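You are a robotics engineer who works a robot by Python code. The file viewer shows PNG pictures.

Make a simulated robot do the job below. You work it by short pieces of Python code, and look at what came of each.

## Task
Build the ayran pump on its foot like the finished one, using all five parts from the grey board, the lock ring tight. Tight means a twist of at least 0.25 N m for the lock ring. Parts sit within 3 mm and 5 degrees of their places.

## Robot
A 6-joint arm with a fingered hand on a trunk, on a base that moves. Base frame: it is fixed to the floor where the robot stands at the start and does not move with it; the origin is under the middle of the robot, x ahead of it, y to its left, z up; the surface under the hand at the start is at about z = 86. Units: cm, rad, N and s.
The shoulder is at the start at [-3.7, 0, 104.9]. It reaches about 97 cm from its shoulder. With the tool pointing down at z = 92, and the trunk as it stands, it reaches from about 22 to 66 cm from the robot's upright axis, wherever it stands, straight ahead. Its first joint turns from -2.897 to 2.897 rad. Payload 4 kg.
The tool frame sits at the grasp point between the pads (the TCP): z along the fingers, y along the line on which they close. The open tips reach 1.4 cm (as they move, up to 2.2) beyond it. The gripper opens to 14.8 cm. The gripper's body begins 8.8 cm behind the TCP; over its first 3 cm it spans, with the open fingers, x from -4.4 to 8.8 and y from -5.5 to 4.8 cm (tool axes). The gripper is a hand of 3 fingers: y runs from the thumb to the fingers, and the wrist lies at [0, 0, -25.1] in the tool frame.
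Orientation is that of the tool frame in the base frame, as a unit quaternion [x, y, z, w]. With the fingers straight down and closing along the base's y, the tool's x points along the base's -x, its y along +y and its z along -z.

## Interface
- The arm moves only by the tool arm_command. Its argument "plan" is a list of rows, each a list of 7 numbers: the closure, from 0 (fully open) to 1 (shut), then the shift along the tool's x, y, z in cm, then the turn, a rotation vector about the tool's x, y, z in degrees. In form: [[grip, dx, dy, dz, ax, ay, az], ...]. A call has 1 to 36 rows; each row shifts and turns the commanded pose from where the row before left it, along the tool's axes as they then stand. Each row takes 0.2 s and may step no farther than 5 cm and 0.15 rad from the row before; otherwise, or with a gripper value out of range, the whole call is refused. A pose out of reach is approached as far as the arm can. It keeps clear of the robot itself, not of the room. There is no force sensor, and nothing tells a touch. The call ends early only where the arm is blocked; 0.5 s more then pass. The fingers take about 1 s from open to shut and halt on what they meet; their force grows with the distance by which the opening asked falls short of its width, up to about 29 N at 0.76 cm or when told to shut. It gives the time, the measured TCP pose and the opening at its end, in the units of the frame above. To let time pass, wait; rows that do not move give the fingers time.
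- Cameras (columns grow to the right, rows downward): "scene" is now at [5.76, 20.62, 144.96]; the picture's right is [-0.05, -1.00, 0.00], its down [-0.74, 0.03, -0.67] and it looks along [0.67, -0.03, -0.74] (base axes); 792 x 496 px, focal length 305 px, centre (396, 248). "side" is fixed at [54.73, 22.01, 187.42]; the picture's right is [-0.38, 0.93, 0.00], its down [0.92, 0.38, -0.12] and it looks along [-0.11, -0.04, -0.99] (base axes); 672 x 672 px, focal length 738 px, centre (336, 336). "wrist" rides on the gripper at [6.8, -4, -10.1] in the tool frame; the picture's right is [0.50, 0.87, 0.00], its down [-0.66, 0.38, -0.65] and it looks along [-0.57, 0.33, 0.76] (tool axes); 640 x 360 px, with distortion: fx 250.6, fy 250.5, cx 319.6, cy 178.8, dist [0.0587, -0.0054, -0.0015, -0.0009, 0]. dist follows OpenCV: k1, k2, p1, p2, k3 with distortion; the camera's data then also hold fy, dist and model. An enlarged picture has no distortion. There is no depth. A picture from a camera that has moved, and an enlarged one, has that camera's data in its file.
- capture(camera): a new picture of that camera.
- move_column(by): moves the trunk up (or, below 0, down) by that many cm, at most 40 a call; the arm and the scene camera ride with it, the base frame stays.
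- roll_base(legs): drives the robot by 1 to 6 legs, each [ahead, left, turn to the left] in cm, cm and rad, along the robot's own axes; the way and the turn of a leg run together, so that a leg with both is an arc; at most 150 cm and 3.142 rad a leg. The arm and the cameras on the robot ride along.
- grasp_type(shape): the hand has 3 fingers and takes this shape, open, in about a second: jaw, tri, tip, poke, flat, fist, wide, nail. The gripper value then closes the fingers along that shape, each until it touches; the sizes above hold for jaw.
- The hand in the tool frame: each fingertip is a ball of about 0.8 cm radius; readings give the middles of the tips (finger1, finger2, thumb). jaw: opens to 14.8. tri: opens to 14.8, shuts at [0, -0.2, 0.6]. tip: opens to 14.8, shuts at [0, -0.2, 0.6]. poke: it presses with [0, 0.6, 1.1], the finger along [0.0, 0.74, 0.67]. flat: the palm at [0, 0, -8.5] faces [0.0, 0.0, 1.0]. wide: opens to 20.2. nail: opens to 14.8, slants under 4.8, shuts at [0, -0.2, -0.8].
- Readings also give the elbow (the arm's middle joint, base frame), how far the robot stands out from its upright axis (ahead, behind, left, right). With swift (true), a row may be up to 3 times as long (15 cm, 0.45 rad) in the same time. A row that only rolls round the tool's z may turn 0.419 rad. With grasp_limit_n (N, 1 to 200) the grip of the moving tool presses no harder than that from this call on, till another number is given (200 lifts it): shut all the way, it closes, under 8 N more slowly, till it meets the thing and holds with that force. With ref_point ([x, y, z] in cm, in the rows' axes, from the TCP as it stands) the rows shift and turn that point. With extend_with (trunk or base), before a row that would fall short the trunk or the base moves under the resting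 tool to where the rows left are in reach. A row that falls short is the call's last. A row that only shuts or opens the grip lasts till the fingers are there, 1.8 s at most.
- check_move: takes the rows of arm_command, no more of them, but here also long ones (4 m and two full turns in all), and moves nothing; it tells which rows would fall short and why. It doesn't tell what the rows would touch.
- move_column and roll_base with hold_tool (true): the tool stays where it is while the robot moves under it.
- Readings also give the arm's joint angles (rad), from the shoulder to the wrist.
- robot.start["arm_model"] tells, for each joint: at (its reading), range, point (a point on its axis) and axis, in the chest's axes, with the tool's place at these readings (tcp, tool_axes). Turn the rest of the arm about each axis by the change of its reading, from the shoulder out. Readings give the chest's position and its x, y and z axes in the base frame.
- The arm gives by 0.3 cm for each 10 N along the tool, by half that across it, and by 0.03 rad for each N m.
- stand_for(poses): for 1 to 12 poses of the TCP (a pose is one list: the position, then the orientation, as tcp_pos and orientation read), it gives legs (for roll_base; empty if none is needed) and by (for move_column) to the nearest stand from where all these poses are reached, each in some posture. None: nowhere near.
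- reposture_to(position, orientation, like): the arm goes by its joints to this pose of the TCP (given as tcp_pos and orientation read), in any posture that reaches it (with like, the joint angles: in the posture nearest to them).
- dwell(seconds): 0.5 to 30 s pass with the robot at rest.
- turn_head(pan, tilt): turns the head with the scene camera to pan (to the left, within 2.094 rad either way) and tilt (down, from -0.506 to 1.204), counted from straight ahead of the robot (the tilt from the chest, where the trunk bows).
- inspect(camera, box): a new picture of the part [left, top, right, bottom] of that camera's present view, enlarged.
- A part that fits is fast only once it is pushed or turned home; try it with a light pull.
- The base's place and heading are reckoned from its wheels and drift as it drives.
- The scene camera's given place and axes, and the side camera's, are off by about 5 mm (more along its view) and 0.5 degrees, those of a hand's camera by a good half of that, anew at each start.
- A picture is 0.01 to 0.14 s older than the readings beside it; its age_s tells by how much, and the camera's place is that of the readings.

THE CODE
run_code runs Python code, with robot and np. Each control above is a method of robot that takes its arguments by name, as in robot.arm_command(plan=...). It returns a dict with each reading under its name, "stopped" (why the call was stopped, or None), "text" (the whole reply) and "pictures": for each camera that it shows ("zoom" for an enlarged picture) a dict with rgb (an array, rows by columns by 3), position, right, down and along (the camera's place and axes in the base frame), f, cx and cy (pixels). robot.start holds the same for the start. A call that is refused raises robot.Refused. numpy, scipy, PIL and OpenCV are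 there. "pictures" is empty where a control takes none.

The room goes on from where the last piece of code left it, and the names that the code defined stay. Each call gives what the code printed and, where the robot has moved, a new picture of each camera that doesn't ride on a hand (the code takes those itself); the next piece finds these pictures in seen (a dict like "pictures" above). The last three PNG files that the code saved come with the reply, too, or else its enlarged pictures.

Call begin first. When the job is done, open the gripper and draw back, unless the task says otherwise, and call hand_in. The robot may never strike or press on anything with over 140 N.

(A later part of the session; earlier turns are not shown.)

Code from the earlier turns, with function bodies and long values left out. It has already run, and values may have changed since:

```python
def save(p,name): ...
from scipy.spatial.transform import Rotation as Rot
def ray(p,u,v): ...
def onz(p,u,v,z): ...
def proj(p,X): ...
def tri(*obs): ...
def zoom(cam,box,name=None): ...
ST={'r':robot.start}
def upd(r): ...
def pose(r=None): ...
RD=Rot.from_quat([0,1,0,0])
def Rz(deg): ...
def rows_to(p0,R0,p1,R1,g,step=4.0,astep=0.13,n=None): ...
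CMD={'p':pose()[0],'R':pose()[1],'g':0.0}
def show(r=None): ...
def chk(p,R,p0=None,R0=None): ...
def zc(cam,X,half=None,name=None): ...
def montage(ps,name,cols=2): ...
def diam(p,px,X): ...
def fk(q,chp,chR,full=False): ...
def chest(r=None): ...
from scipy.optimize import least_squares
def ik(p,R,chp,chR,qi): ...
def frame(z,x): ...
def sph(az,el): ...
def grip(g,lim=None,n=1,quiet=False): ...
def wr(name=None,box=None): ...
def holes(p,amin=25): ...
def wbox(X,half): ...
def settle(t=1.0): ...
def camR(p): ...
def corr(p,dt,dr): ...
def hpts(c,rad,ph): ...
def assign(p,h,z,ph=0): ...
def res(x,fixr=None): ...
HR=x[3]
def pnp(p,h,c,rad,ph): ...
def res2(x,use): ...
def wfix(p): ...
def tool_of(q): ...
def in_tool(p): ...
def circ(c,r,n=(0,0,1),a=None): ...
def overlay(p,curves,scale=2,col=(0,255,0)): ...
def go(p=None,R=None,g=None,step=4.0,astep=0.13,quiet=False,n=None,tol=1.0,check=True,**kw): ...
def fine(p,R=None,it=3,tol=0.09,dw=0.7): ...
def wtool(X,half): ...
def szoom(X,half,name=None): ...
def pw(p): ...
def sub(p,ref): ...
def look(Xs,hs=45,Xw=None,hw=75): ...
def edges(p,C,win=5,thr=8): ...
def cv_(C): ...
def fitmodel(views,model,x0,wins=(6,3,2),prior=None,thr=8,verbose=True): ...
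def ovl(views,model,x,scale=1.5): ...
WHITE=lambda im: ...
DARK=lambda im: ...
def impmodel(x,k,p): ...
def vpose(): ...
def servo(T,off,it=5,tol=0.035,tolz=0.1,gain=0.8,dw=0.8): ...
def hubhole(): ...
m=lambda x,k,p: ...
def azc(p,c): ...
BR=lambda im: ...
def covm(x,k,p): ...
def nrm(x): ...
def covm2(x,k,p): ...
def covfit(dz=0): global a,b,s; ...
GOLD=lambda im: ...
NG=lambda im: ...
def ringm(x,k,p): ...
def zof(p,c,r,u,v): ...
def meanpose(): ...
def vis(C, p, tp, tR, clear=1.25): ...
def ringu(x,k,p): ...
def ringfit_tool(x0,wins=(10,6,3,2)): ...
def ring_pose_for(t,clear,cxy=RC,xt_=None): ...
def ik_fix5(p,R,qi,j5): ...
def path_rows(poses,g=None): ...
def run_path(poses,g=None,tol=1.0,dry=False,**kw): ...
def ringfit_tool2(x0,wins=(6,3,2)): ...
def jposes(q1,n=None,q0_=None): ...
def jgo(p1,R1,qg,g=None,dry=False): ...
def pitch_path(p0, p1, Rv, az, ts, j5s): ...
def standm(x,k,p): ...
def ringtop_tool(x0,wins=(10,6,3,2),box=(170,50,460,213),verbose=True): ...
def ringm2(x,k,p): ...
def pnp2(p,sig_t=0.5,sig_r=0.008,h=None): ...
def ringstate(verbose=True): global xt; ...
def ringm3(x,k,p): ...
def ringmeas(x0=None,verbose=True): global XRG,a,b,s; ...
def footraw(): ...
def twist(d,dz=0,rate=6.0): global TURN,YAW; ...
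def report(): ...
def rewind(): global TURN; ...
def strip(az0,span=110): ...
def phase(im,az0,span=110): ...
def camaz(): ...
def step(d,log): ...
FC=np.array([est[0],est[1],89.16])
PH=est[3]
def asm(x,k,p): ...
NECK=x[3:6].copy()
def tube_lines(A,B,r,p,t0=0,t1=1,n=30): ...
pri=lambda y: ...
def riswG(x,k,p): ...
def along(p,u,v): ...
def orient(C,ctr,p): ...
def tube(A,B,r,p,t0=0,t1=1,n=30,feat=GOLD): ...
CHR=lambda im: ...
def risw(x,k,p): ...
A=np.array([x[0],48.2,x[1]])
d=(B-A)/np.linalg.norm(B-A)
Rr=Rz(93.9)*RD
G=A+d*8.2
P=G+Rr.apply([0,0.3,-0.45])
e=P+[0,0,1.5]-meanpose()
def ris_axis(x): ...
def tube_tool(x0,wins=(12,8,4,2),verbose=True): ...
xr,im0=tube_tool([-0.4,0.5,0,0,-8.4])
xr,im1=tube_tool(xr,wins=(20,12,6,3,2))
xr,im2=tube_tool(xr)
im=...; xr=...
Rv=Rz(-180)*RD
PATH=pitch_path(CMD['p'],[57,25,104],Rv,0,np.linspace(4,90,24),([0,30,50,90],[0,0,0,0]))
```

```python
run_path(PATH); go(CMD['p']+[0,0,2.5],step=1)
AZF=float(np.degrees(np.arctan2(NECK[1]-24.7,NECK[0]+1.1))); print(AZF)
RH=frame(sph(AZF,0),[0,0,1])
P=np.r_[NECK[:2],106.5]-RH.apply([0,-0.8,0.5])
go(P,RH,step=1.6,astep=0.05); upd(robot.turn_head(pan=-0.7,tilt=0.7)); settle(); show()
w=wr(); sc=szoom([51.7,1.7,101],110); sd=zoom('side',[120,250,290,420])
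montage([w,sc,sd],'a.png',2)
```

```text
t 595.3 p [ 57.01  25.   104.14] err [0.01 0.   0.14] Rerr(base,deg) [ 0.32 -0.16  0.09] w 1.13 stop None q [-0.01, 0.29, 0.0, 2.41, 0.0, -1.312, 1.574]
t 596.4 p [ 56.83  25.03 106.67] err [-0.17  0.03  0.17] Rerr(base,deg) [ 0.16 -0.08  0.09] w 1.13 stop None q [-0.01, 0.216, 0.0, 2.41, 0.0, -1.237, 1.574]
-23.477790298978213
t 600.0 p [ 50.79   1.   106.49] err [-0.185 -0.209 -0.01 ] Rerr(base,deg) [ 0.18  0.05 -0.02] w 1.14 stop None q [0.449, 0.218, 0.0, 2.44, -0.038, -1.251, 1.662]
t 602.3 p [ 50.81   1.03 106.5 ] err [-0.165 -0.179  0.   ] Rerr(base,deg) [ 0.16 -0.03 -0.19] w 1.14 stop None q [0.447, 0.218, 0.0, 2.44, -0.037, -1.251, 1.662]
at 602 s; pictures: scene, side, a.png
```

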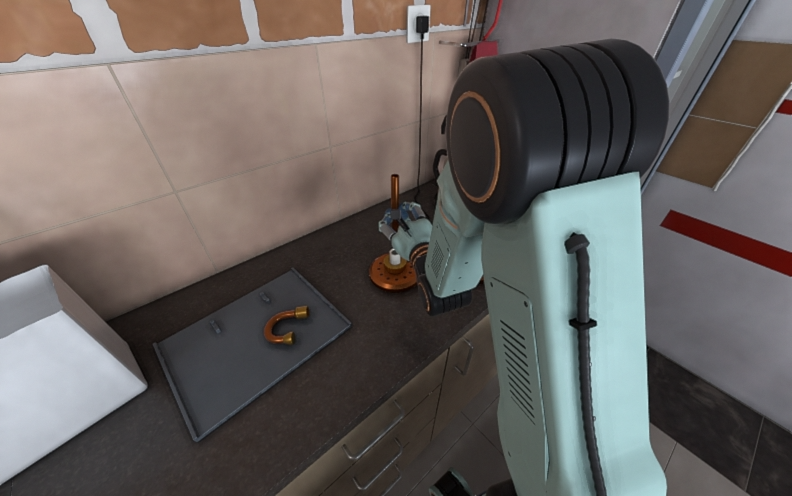

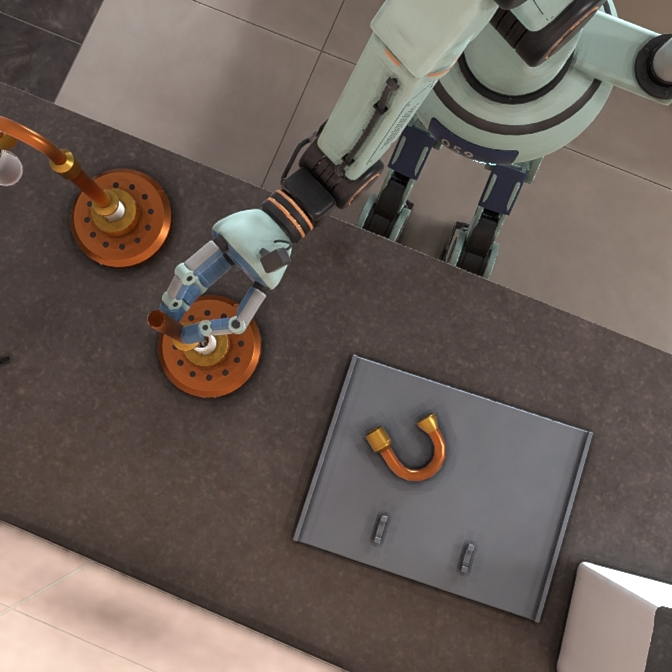

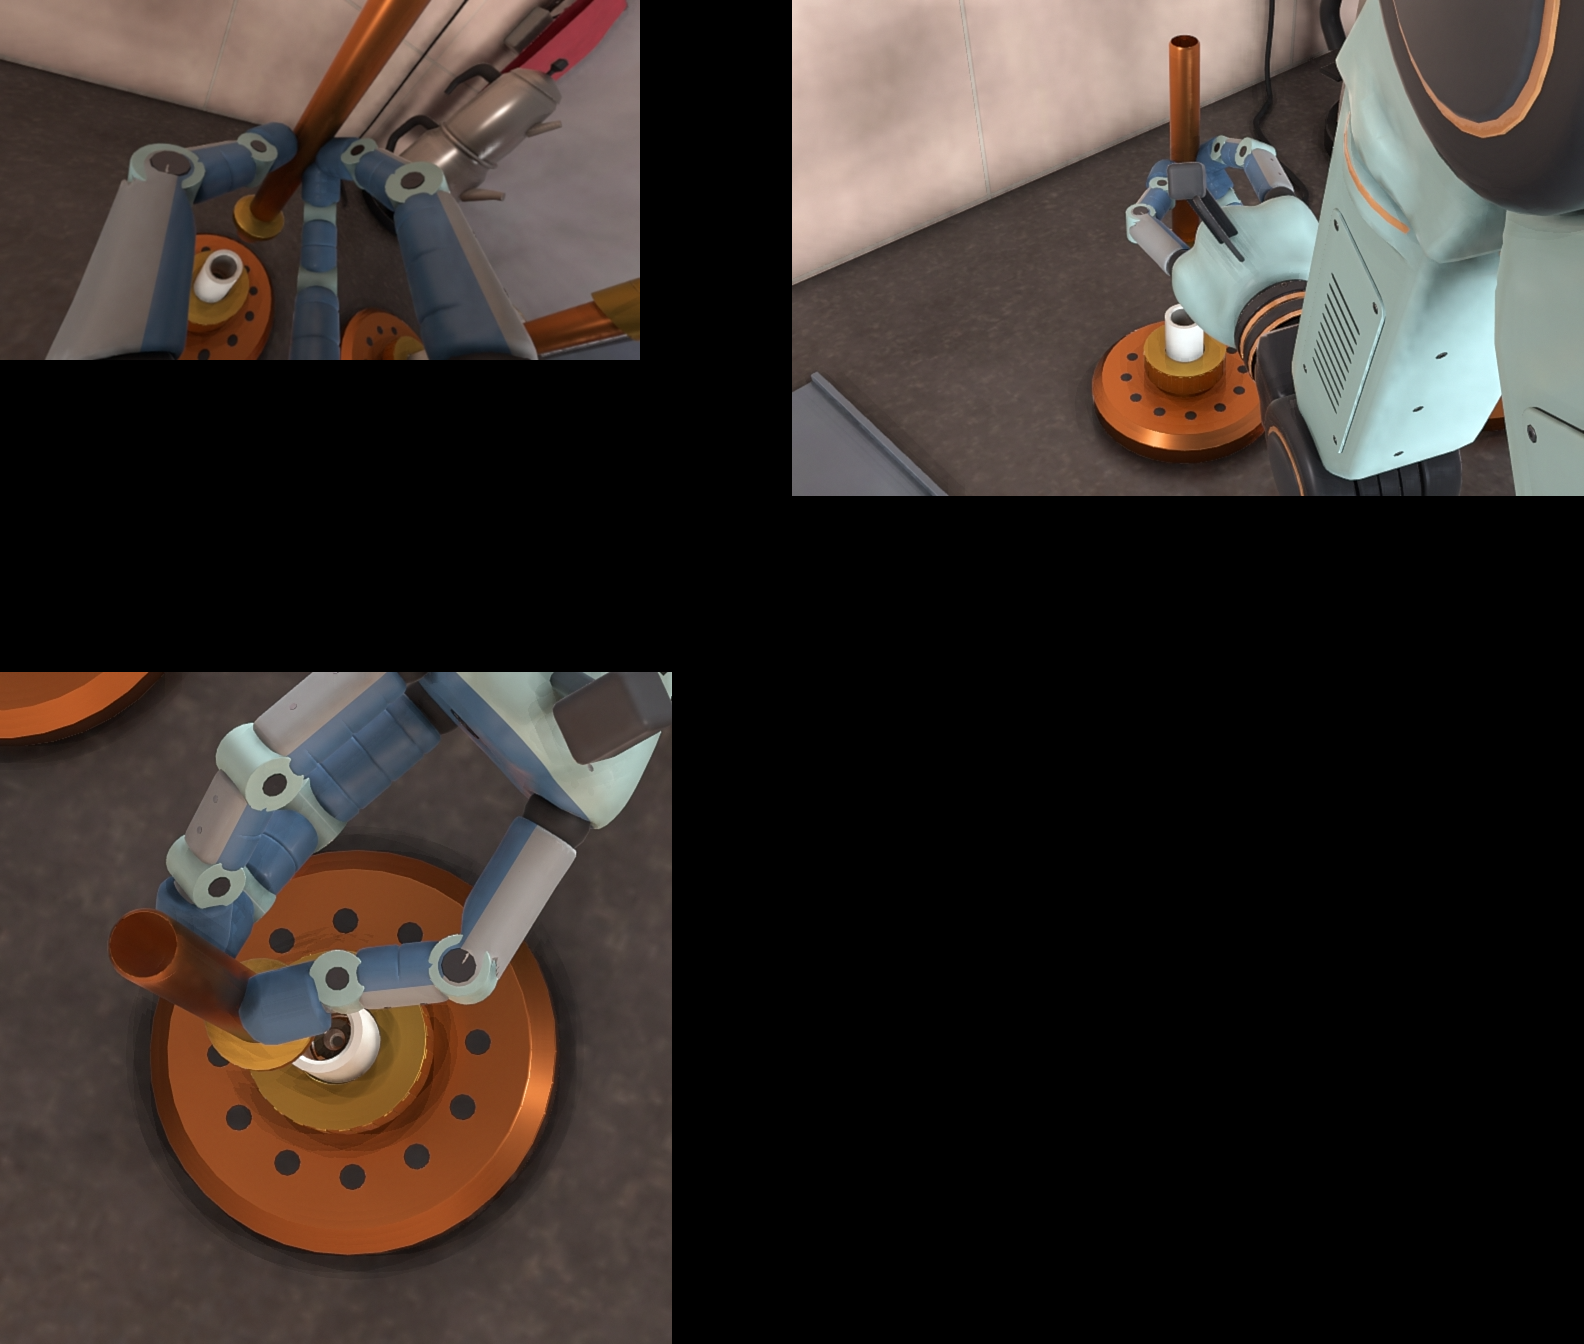

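```python
def match_holes(p,h=None,maxd=1.8):
    h=holes(p) if h is None else h
    if len(h)==0: return h,np.zeros(0,int)
    P=hpts(FC,HR,PH); G=np.array([onz(p,u+.5,v+.5,FC[2]) for u,v,_ in h])[:,:2]; best=None
    for g in G:
        for Q in P[:,:2]:
            d=Q-g
            if np.linalg.norm(d)>maxd: continue
            D=np.linalg.norm((G+d)[:,None]-P[None,:,:2],axis=2); sc=(np.clip(0.35-D.min(1),0,1)).sum()
            if best is None or sc>best[0]: best=(sc,D.min(1)<0.35,D.argmin(1))
    return h[best[1]],best[2][best[1]]
def calib(pics,curves,sig_t,sig_r,wins=(8,4,2),thr=6):
    # pics share one camera pose; curves(k,p)-> known 3D curves
    hs=[match_holes(p) for p in pics]; P=hpts(FC,HR,PH); y=np.zeros(6); E=None
    for win in (None,)+tuple(wins):
        if win is not None:
            qs=[corr(p,y[:3],y[3:]) for p in pics]; CV=[curves(k,q) for k,q in enumerate(qs)]
            E=[[edges(q,C,win,thr) for C in cv] for q,cv in zip(qs,CV)]
        def f(y):
            o=[y[:3]/sig_t,y[3:]/sig_r]
            for k,p in enumerate(pics):
                q=corr(p,y[:3],y[3:]); h,a_=hs[k]
                if len(h): o.append((proj(q,P[a_])-h[:,:2]-.5).ravel()/0.15)
                if E is not None:
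                    for C,e in zip(CV[k],E[k]):
                        if len(e): o.append(((proj(q,cv_(C))[e[:,0].astype(int)]-e[:,1:3])*e[:,3:5]).sum(1)/0.7)
            return np.concatenate(o)
        s_=least_squares(f,y,loss='soft_l1',f_scale=1.5); y=s_.x
    return [corr(p,y[:3],y[3:]) for p in pics],y,[len(h[0]) for h in hs],np.median(np.abs(s_.fun))
def sidebox(X,half):
    u,v=proj(robot.start['pictures']['side'],X)[0]; return [u-half,v-half,u+half,v+half]
def cams(zc,verbose=True):
    W=[wfix(zoom('wrist',[150,215,390,350])),wfix(zoom('wrist',[190,180,350,270])),wfix(zoom('wrist',[250,5,470,129]))]
    SD=[zoom('side',sidebox([51.5,2.4,zc],66))]
    SC=[szoom([51.7,1.9,92],42),szoom([51.7,1.9,zc+10],42)]
    SD[0]['position']=SD[0]['position']+np.array([0.2,-0.6,-0.3])
    W2,yw,nw,mw=calib(W[:1],lambda k,p:[(circ(NECK,1.369,a=azc(p,NECK)+np.arange(100,261,5)),WHITE)] if zc>97.5 else [],0.5,0.008)
    SD2,ys,ns,ms=calib(SD,lambda k,p:[(circ(np.r_[FC[:2],91.69],2.965,a=np.arange(-20,120,4)),GOLD)],0.7,0.01)
    SC2,yc,nc,mc=calib(SC[:1],lambda k,p:[(circ(np.r_[FC[:2],91.69],2.965,a=azc(p,NECK)+np.arange(-100,30,4)),GOLD)],0.7,0.01)
    if verbose: print('wrist',yw,nw,round(mw,2),'\nside',ys,ns,round(ms,2),'\nscene',yc,nc,round(mc,2))
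    return [sub(p,W2[0]) for p in W],SD2,[sub(p,SC2[0]) for p in SC]
W,SD,SC=cams(100)
tp,tR=tool_of(W[0]); print(tp,pose()[0])
ref=lambda p:[circ(NECK,1.369),circ(np.r_[FC[:2],91.69],2.965),hpts(FC,HR,PH)]
E0=tp+tR.apply([-8.4,-0.8,0.55]); print(E0)
def rism(x,k,p):
    n=nrm(x);E=x[:3]
    return tube_lines(E,E+n*16.9,0.88,p,0,1,40)+[circ(E+n*1.6,1.7,n),circ(E+n*16.9,0.88,n)]
V=W+SD+SC
montage([overlay(p,ref(p)+rism(np.r_[E0,0,0],0,p),1.0) for p in V],'a.png',2)
```

```text
wrist [-0.165 -0.714  0.204 -0.002  0.013 -0.001] [3] 0.01 
side [ 0.272 -0.359 -0.144 -0.004 -0.002  0.007] [8] 0.53 
scene [-0.042  0.336  0.236  0.002  0.005  0.006] [7] 0.37
[ 51.173   0.939 106.981] [ 50.81   1.03 106.5 ]
[51.979  1.375 98.575]
at 602 s; pictures: none, as the robot has not moved
```

```python
ims=[overlay(p,ref(p)+rism(np.r_[E0,0,0],0,p),1.4 if k<3 else 1.15) for k,p in enumerate(V)]
montage(ims[:3],'a.png',2); montage(ims[3:],'b.png',2)
```

```text
at 602 s; pictures: a.png, b.png
```

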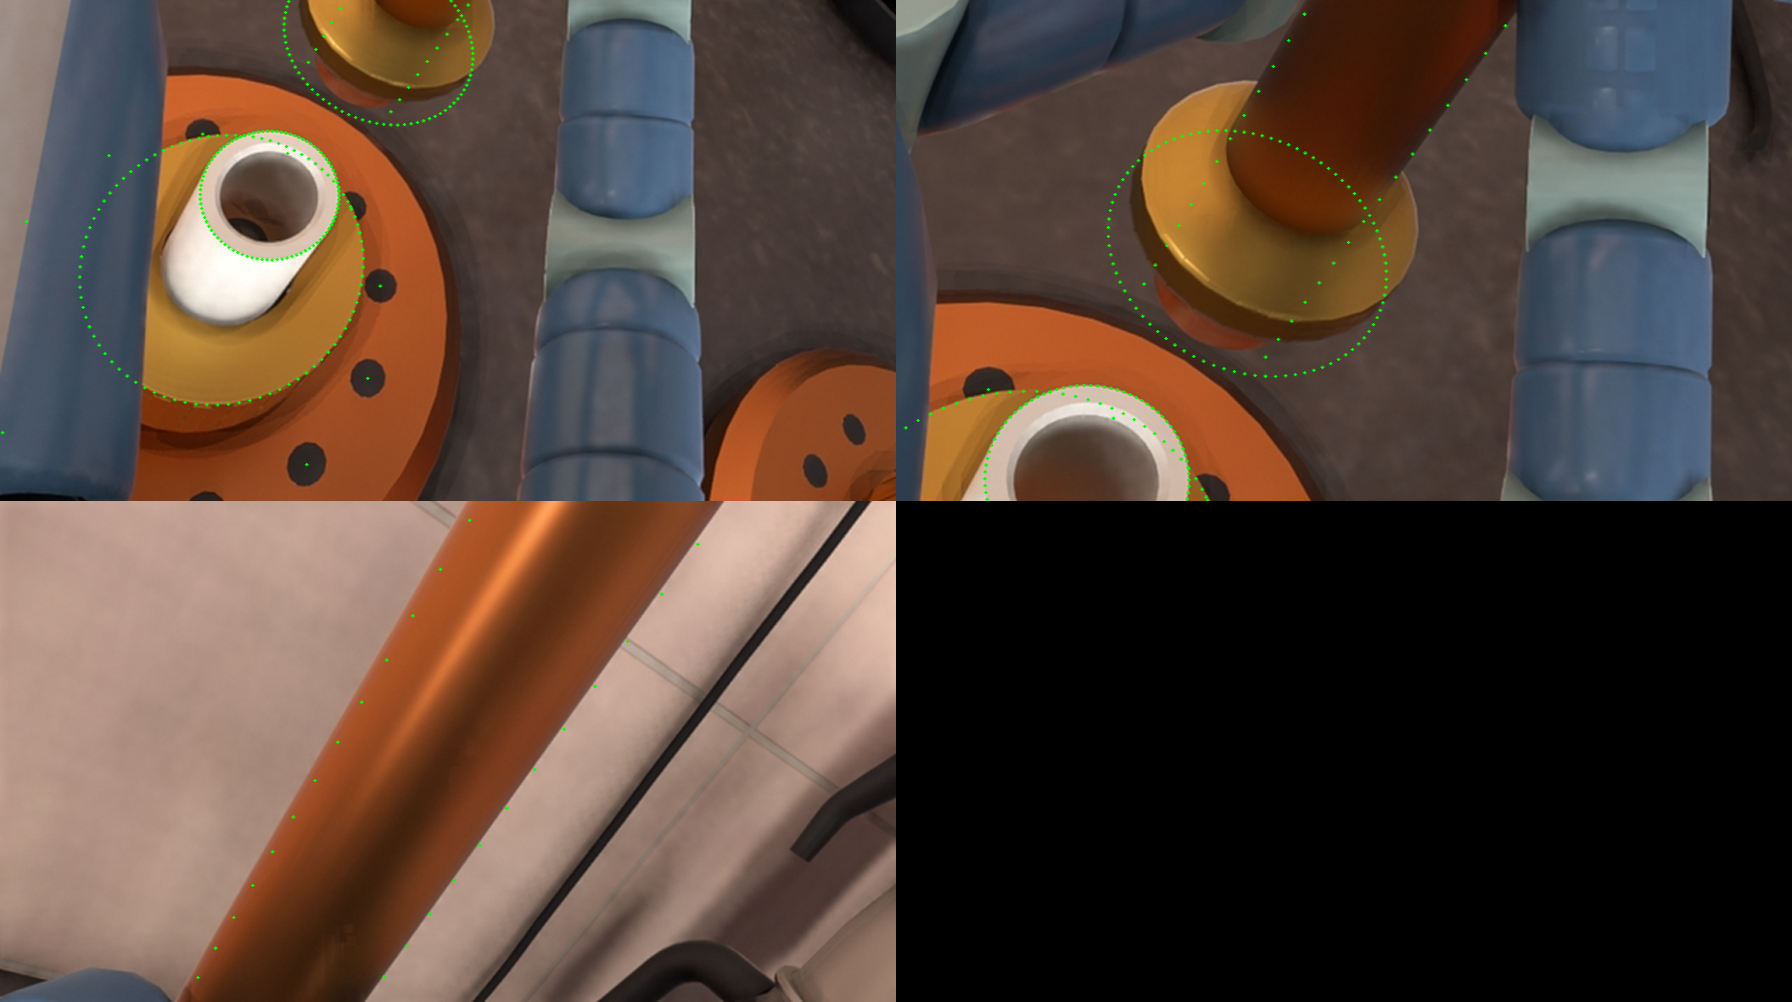

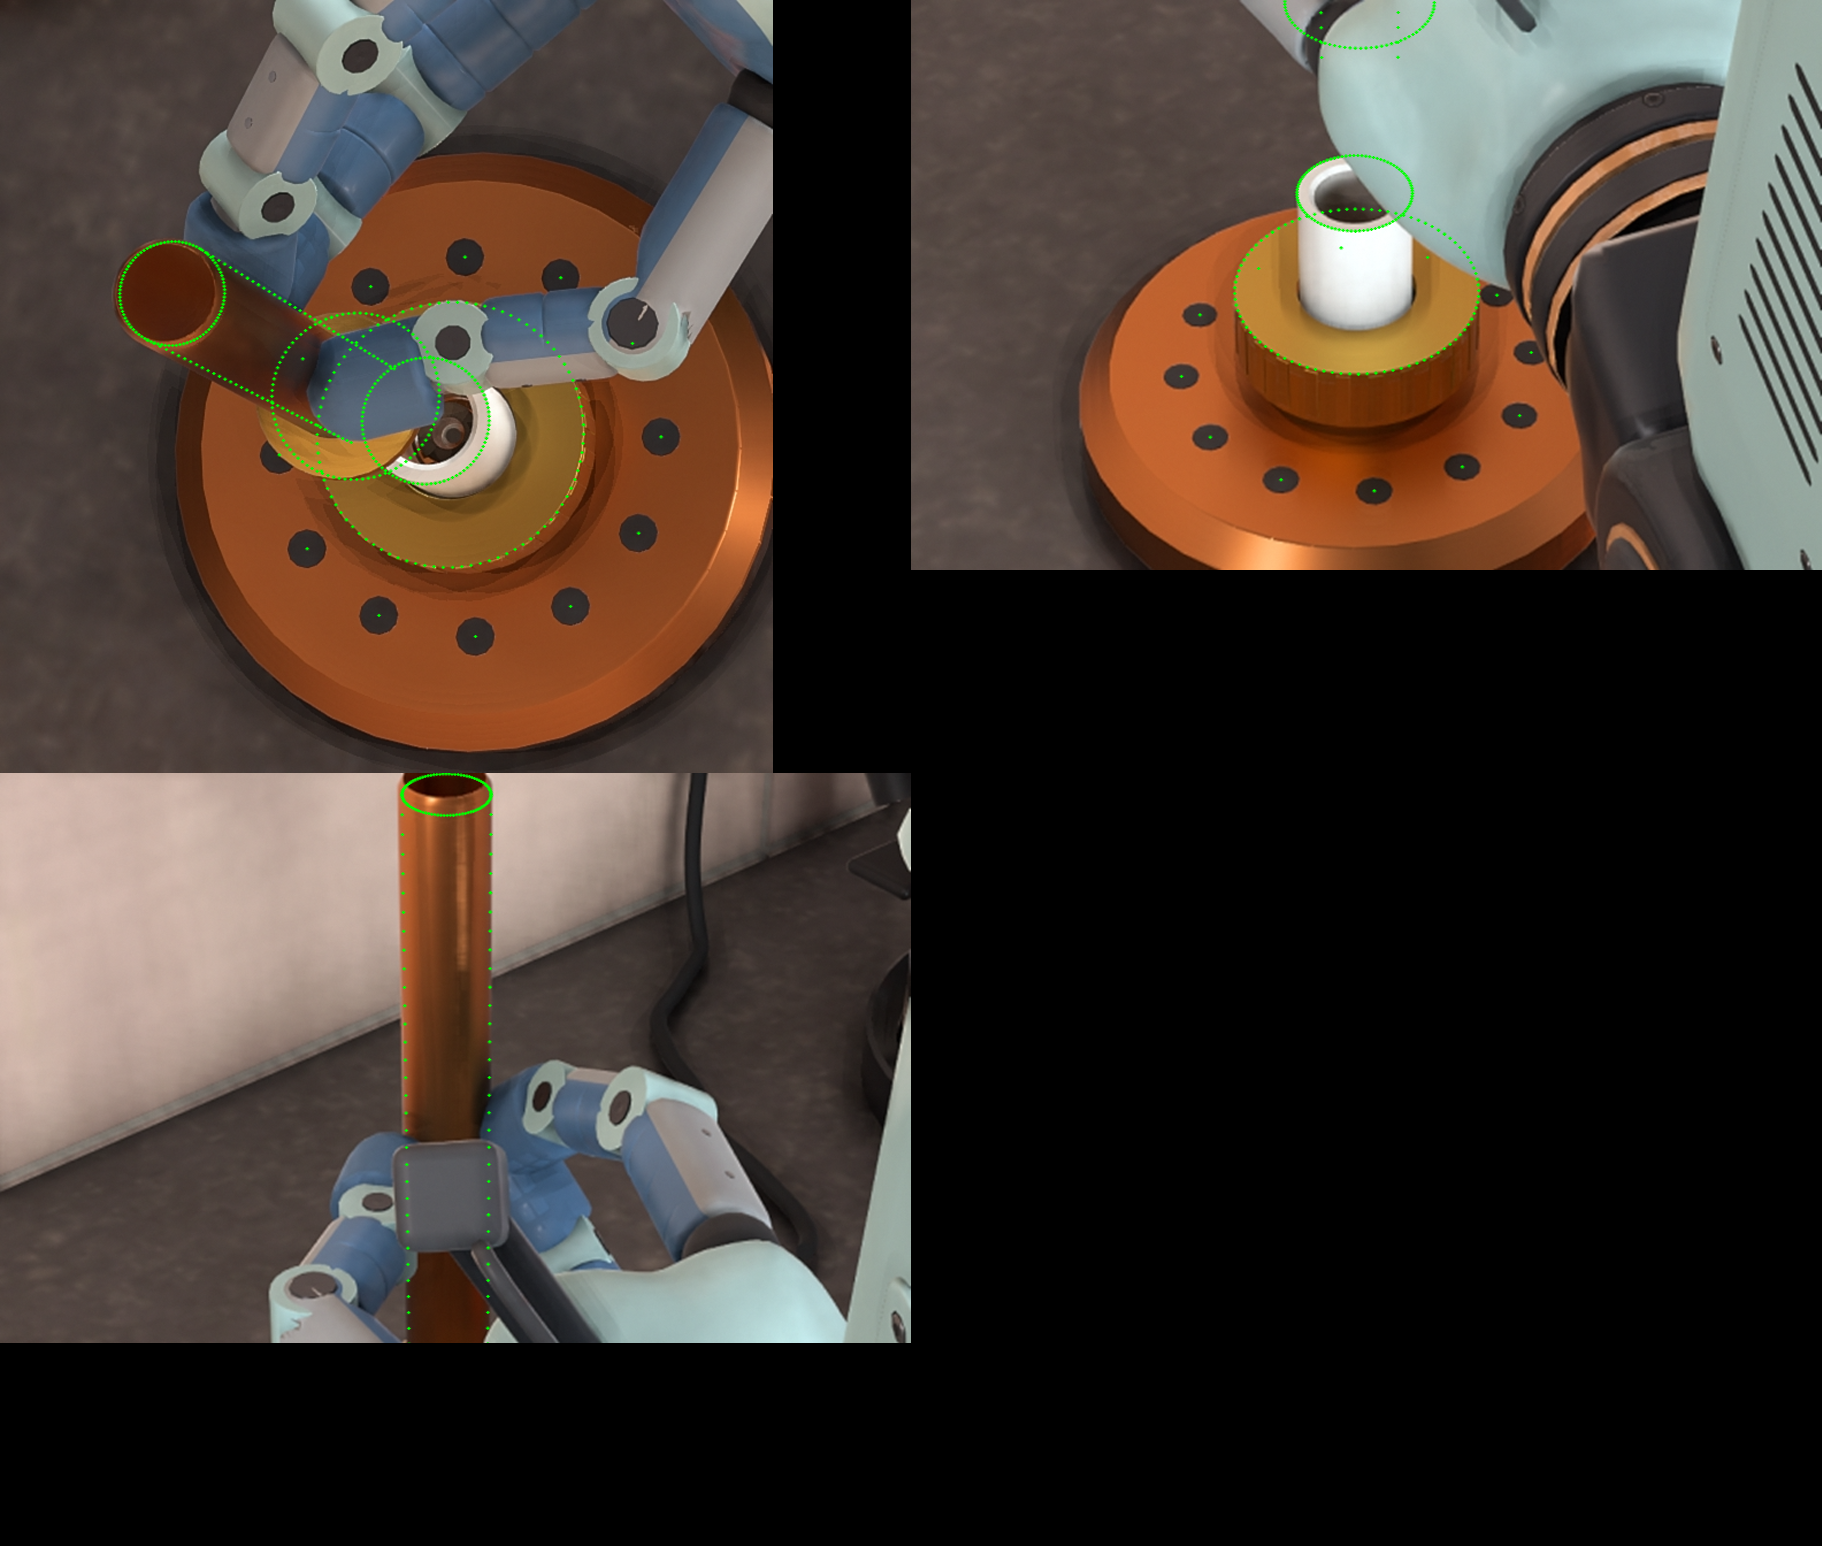

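```python
def wcurves(k,p,zc):
    az=azc(p,NECK); o=[(circ(np.r_[FC[:2],91.69],2.965,a=az+np.arange(-35,85,4)),GOLD)]
    if zc>99: o+=[circ(NECK,1.369),circ(NECK-[0,0,.12],0.973)]
    elif zc>97.2: o+=[circ(NECK,1.369,a=az+np.arange(-70,71,4))]
    return o
def cams(zc,verbose=True):
    W=[wfix(zoom('wrist',[150,215,390,350])),wfix(zoom('wrist',[190,180,350,270])),wfix(zoom('wrist',[250,5,470,129]))]
    SD=[zoom('side',sidebox([51.5,2.4,zc],66))]
    SC=[szoom([51.7,1.9,92],42),szoom([51.7,1.9,zc+12],42)]
    SD[0]['position']=SD[0]['position']+np.array([0.2,-0.6,-0.3])
    W2,yw,nw,mw=calib(W[:1],lambda k,p:wcurves(k,p,zc),0.5,0.008,wins=(5,3,2))
    SD2,ys,ns,ms=calib(SD,lambda k,p:[(circ(np.r_[FC[:2],91.69],2.965,a=np.arange(-20,120,4)),GOLD)],0.7,0.01,wins=(4,2))
    SC2,yc,nc,mc=calib(SC[:1],lambda k,p:[(circ(np.r_[FC[:2],91.69],2.965,a=azc(p,NECK)+np.arange(-100,0,4)),GOLD)],0.7,0.01,wins=(4,2))
    if verbose: print('wrist',yw,nw,round(mw,2),'\nside',ys,ns,round(ms,2),'\nscene',yc,nc,round(mc,2))
    return [sub(p,W2[0]) for p in W],SD2,[sub(p,SC2[0]) for p in SC]
W,SD,SC=cams(100.3)
def rism(x,k,p):
    n=nrm(x);E=x[:3];r,rc,L=x[5:8];T=E+n*L; az=azc(p,E)
    if k==0: return [circ(E+n*1.98,rc,n,a=az+np.arange(-135,121,4)),circ(E+n*1.6,rc,n,a=az+np.arange(-70,-15,4))]+tube(E,T,r,p,0.24,0.36,12,None)
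    if k==1: return tube(E,T,r,p,0.6,0.85,20,None)
    if k==2: return [circ(E+n*1.98,rc,n,a=np.arange(-75,50,4)),circ(T-n*0.12,r,n,a=np.arange(-170,-10,5))]+tube(E,T,r,p,0.75,0.95,10,None)[:1]
    if k==3: return tube(E,T,r,p,0.68,0.95,20,None)+[circ(T,x[8],n,a=az+np.arange(-60,61,6))]
V=[W[1],W[2],SD[0],SC[1]]
rpri=lambda y:np.r_[(y[5]-0.9)/0.02,(y[6]-1.7)/0.03,(y[7]-17)/0.2,(y[8]-.78)/0.05]
x=fitmodel(V,rism,[52.05,1.22,98.95,0,0,0.9,1.7,17,0.78],wins=(12,8,5,3,2),prior=rpri,thr=4)
montage([overlay(p,[cv_(C) for C in rism(x,k,p)],1.4 if k<2 else 1.15) for k,p in enumerate(V)],'a.png',2)
```

```text
wrist [-0.129 -0.7    0.164 -0.001  0.012 -0.001] [3] 0.04 
side [ 0.318 -0.376 -0.135 -0.005 -0.003  0.007] [8] 0.56 
scene [-0.072  0.293  0.225  0.001  0.006  0.006] [7] 0.33
fit [52.134  1.251 99.081 -0.008  0.01   0.922  1.67  16.619  0.561] n [[64, 14, 12, 5], [19, 20], [29, 32, 10], [20, 20, 21]] med 0.27 inl 0.94
at 602 s; pictures: a.png
```

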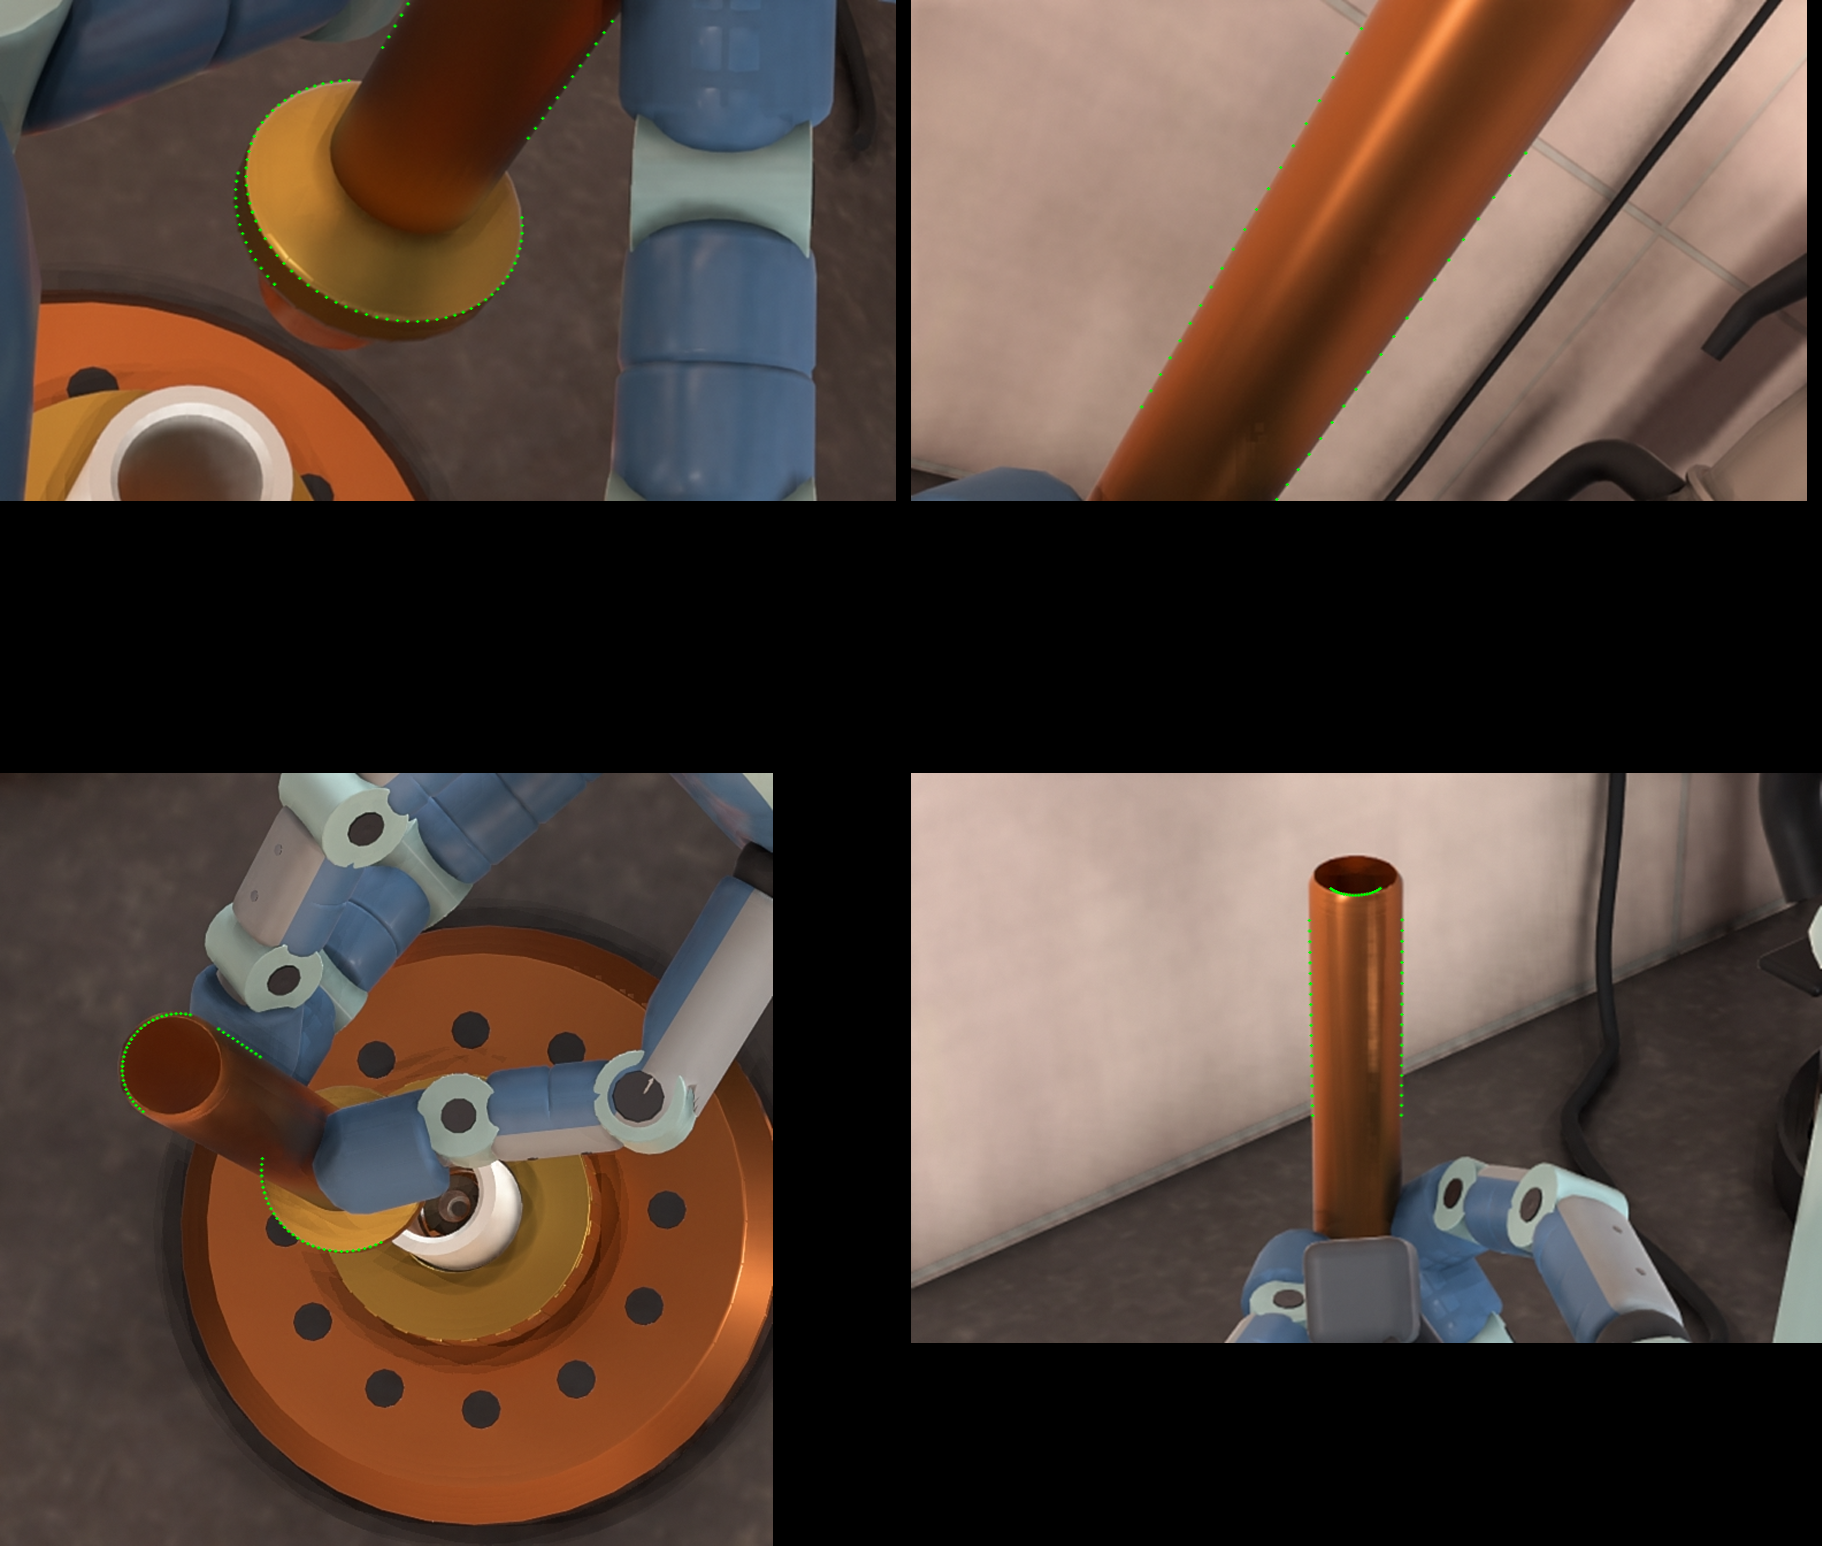

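```python
def rism(x,k,p):
    n=nrm(x);E=x[:3];r,rc,L=0.92,1.67,16.8;T=E+n*L; az=azc(p,E)
    if k==0: return [circ(E+n*1.98,rc,n,a=az+np.arange(-135,121,4))]+tube(E,T,r,p,0.24,0.36,12,None)
    if k==1: return tube(E,T,r,p,0.6,0.85,20,None)
    if k==2: return [circ(E+n*1.98,rc,n,a=np.arange(-75,50,4))]
    if k==3: return tube(E,T,r,p,0.68,0.95,20,None)
XS=x[:5].copy(); tp,tR=tool_of(W[0]); EOFF=tR.inv().apply(XS[:3]-tp); NOFF=tR.inv().apply(nrm(XS)); print(EOFF,NOFF)
def move_part(dE,rot=(0,0,0),step=0.4,off=None):
    off=EOFF if off is None else off
    E=CMD['p']+CMD['R'].apply(off); R=Rot.from_rotvec(rot)*CMD['R']
    go(E+dE-R.apply(off),R,step=step,quiet=True,check=False)
def rismeas(zc,show_=True):
    global W,SD,SC,XS,V
    W,SD,SC=cams(zc,verbose=False); tp,tR=tool_of(W[0]); n=tR.apply(NOFF)
    x0=np.r_[tp+tR.apply(EOFF),n[:2]/n[2]]
    V=[W[1],W[2],SD[0],SC[1]]
    XS=fitmodel(V,rism,x0,wins=(6,4,3,2),thr=4,verbose=False)
    print('hand says',x0[:3],'fit',XS[:3],'off neck',XS[:2]-NECK[:2],'tilt',np.degrees(XS[3:5]).round(2),'inhand',tR.inv().apply(XS[:3]-tp),'tcp-cmd',(tp-CMD['p']).round(2))
    if show_: montage([overlay(p,[cv_(C) for C in rism(XS,k,p)],1.4 if k<2 else 1.15) for k,p in enumerate(V)],'a.png',2)
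    return XS
move_part(np.r_[NECK[:2],96.6]-XS[:3],rot=(XS[4],-XS[3],0),step=0.6); settle(1.0); rismeas(98.2,False)
move_part(np.r_[NECK[:2],95.4]-XS[:3]); settle(1.0); rismeas(97.0)
```

```text
[-7.934 -0.746  0.767] [ 1.     0.002 -0.01 ]
hand says [51.923  1.77  96.511] fit [51.931  1.757 96.498] off neck [0.178 0.014] tilt [-0.04  0.27] inhand [-7.946 -0.737  0.779] tcp-cmd [ 0.34 -0.22  0.43]
hand says [51.723  1.801 95.436] fit [51.744  1.781 95.401] off neck [-0.008  0.037] tilt [-0.23  0.04] inhand [-7.967 -0.735  0.795] tcp-cmd [ 0.29 -0.2   0.45]
at 606 s; pictures: scene, side, a.png
```

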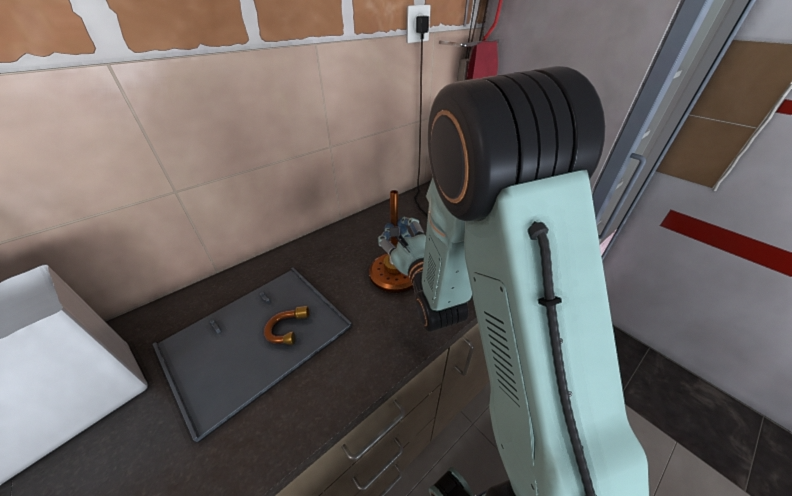

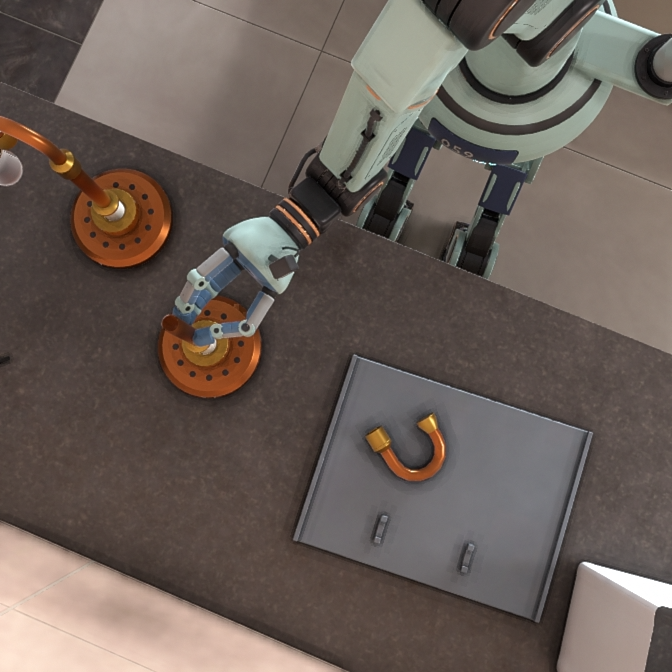

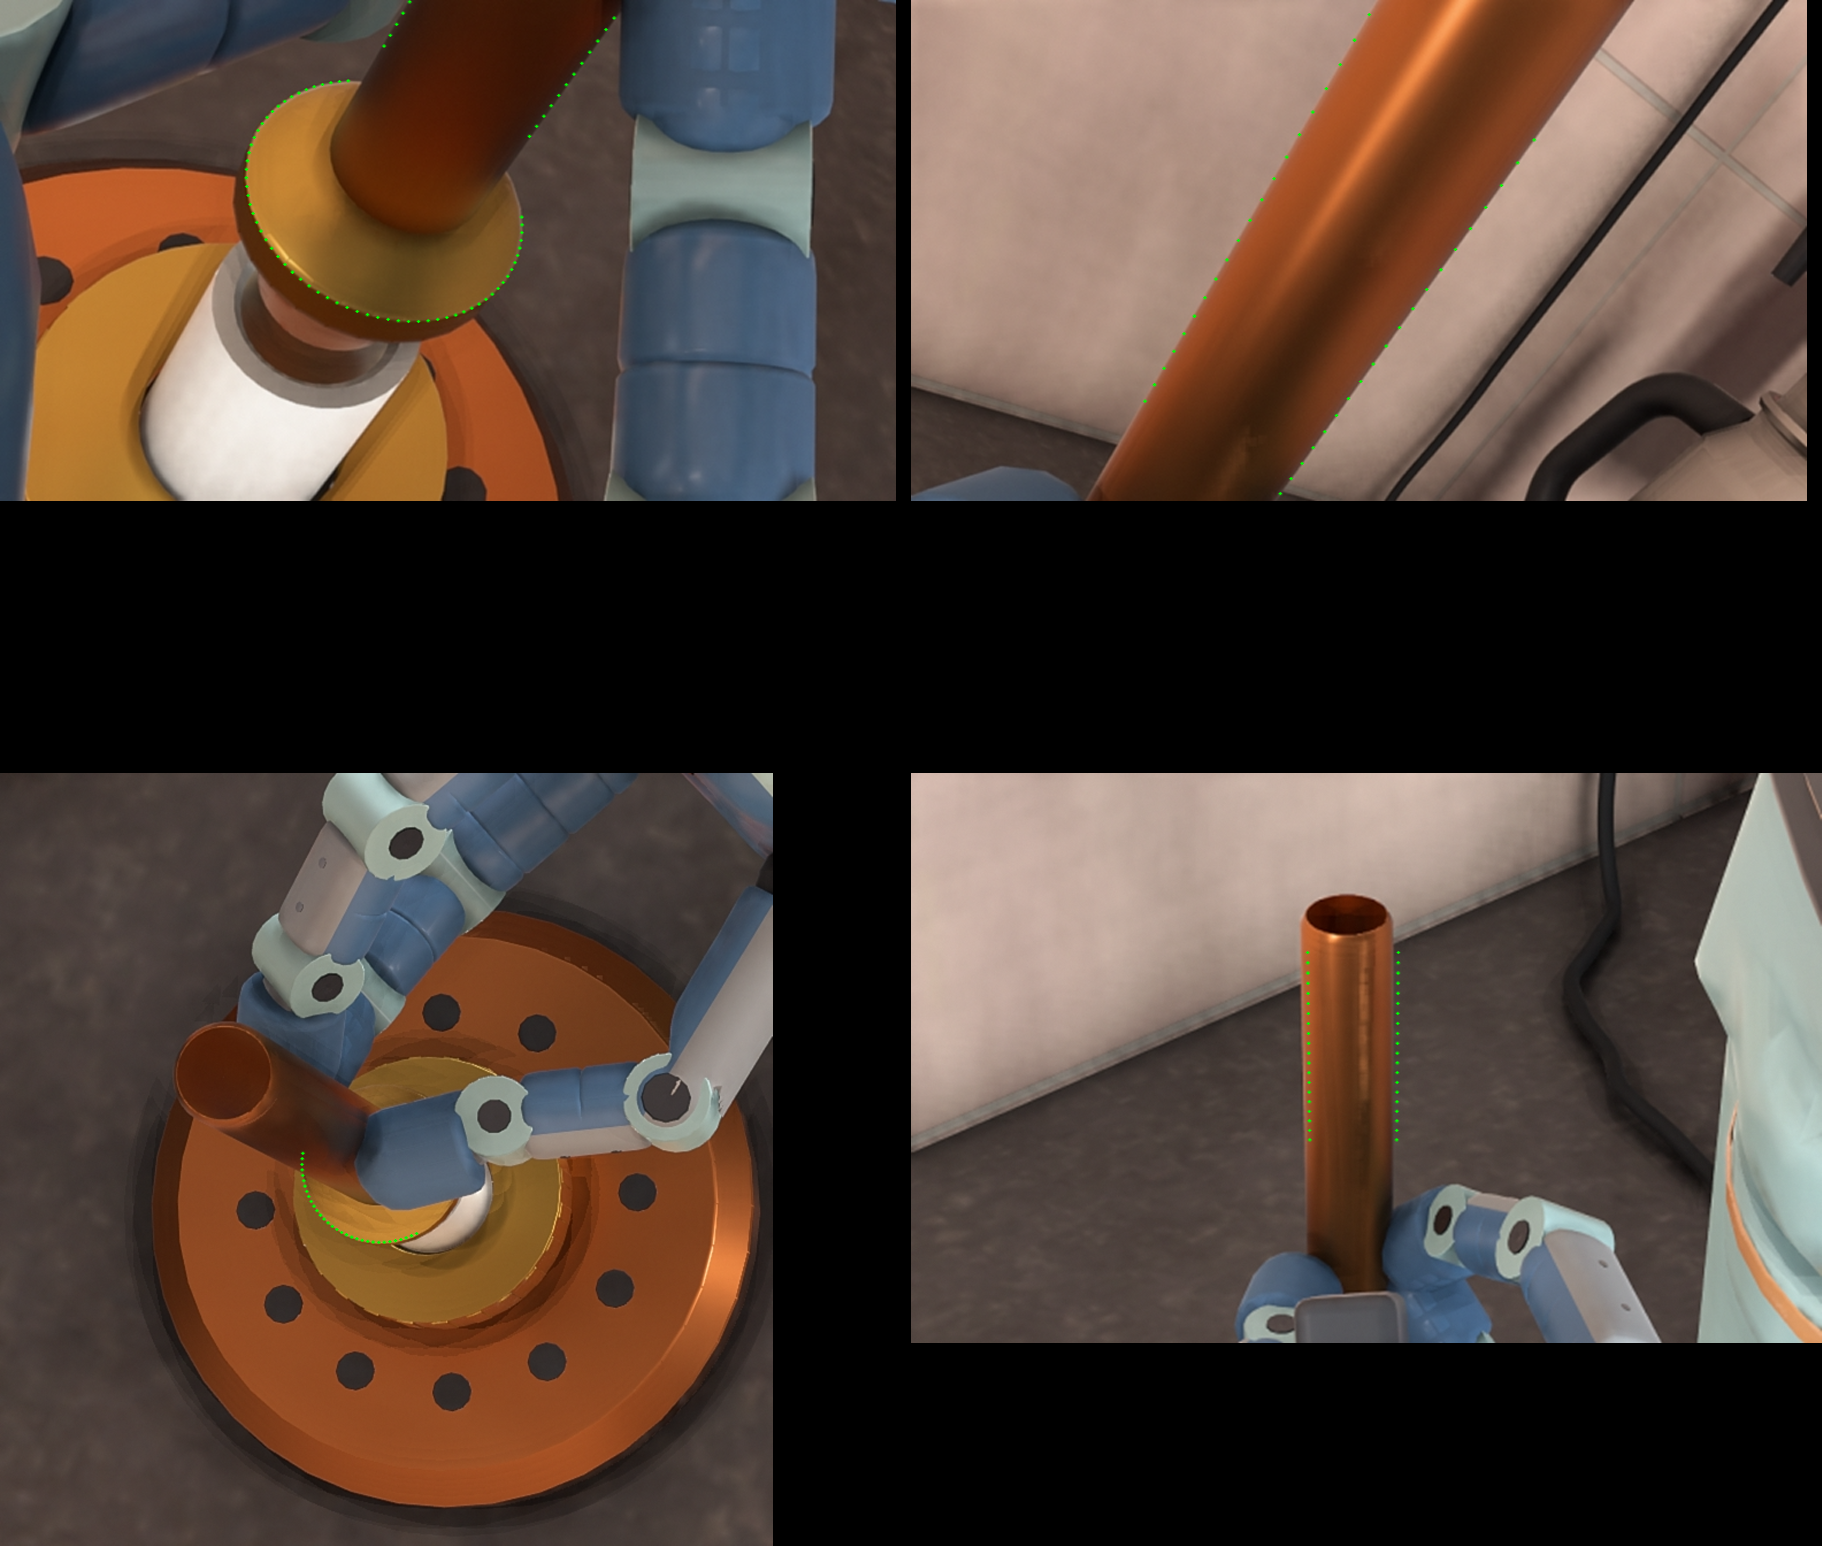

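```python
for dz in [-0.45,-0.45,-0.45,-0.4,-0.3,-0.25]:
    z0=XS[2]; move_part(np.r_[(NECK[:2]-XS[:2])*0.4,dz],step=0.2); settle(0.7); rismeas(XS[2]+dz+1.6)
    if XS[2]-z0>dz*0.35: print('resists'); break
```

```text
hand says [51.662  1.859 94.942] fit [51.682  1.839 94.907] off neck [-0.07   0.096] tilt [-0.23 -0.05] inhand [-7.968 -0.736  0.793] tcp-cmd [ 0.23 -0.14  0.4 ]
hand says [51.727  1.813 94.601] fit [51.748  1.769 94.559] off neck [-0.004  0.025] tilt [-0.3   0.22] inhand [-7.975 -0.714  0.805] tcp-cmd [ 0.25 -0.14  0.51]
hand says [51.731  1.807 94.111] fit [51.745  1.775 94.068] off neck [-0.007  0.032] tilt [-0.22  0.08] inhand [-7.976 -0.722  0.794] tcp-cmd [ 0.26 -0.14  0.47]
hand says [51.714  1.822 93.683] fit [51.716  1.776 93.652] off neck [-0.037  0.032] tilt [-0.14  0.33] inhand [-7.965 -0.704  0.787] tcp-cmd [ 0.24 -0.09  0.45]
hand says [51.653  1.86  93.403] fit [51.689  1.766 93.36 ] off neck [-0.063  0.023] tilt [-0.47  0.51] inhand [-7.976 -0.675  0.838] tcp-cmd [ 0.15 -0.05  0.46]
hand says [51.643  1.816 93.386] fit [51.728  1.734 93.366] off neck [-0.024 -0.01 ] tilt [-0.77  0.09] inhand [-7.953 -0.705  0.877] tcp-cmd [ 0.12 -0.13  0.7 ]
resists
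at 616 s; pictures: scene, side, a.png
```

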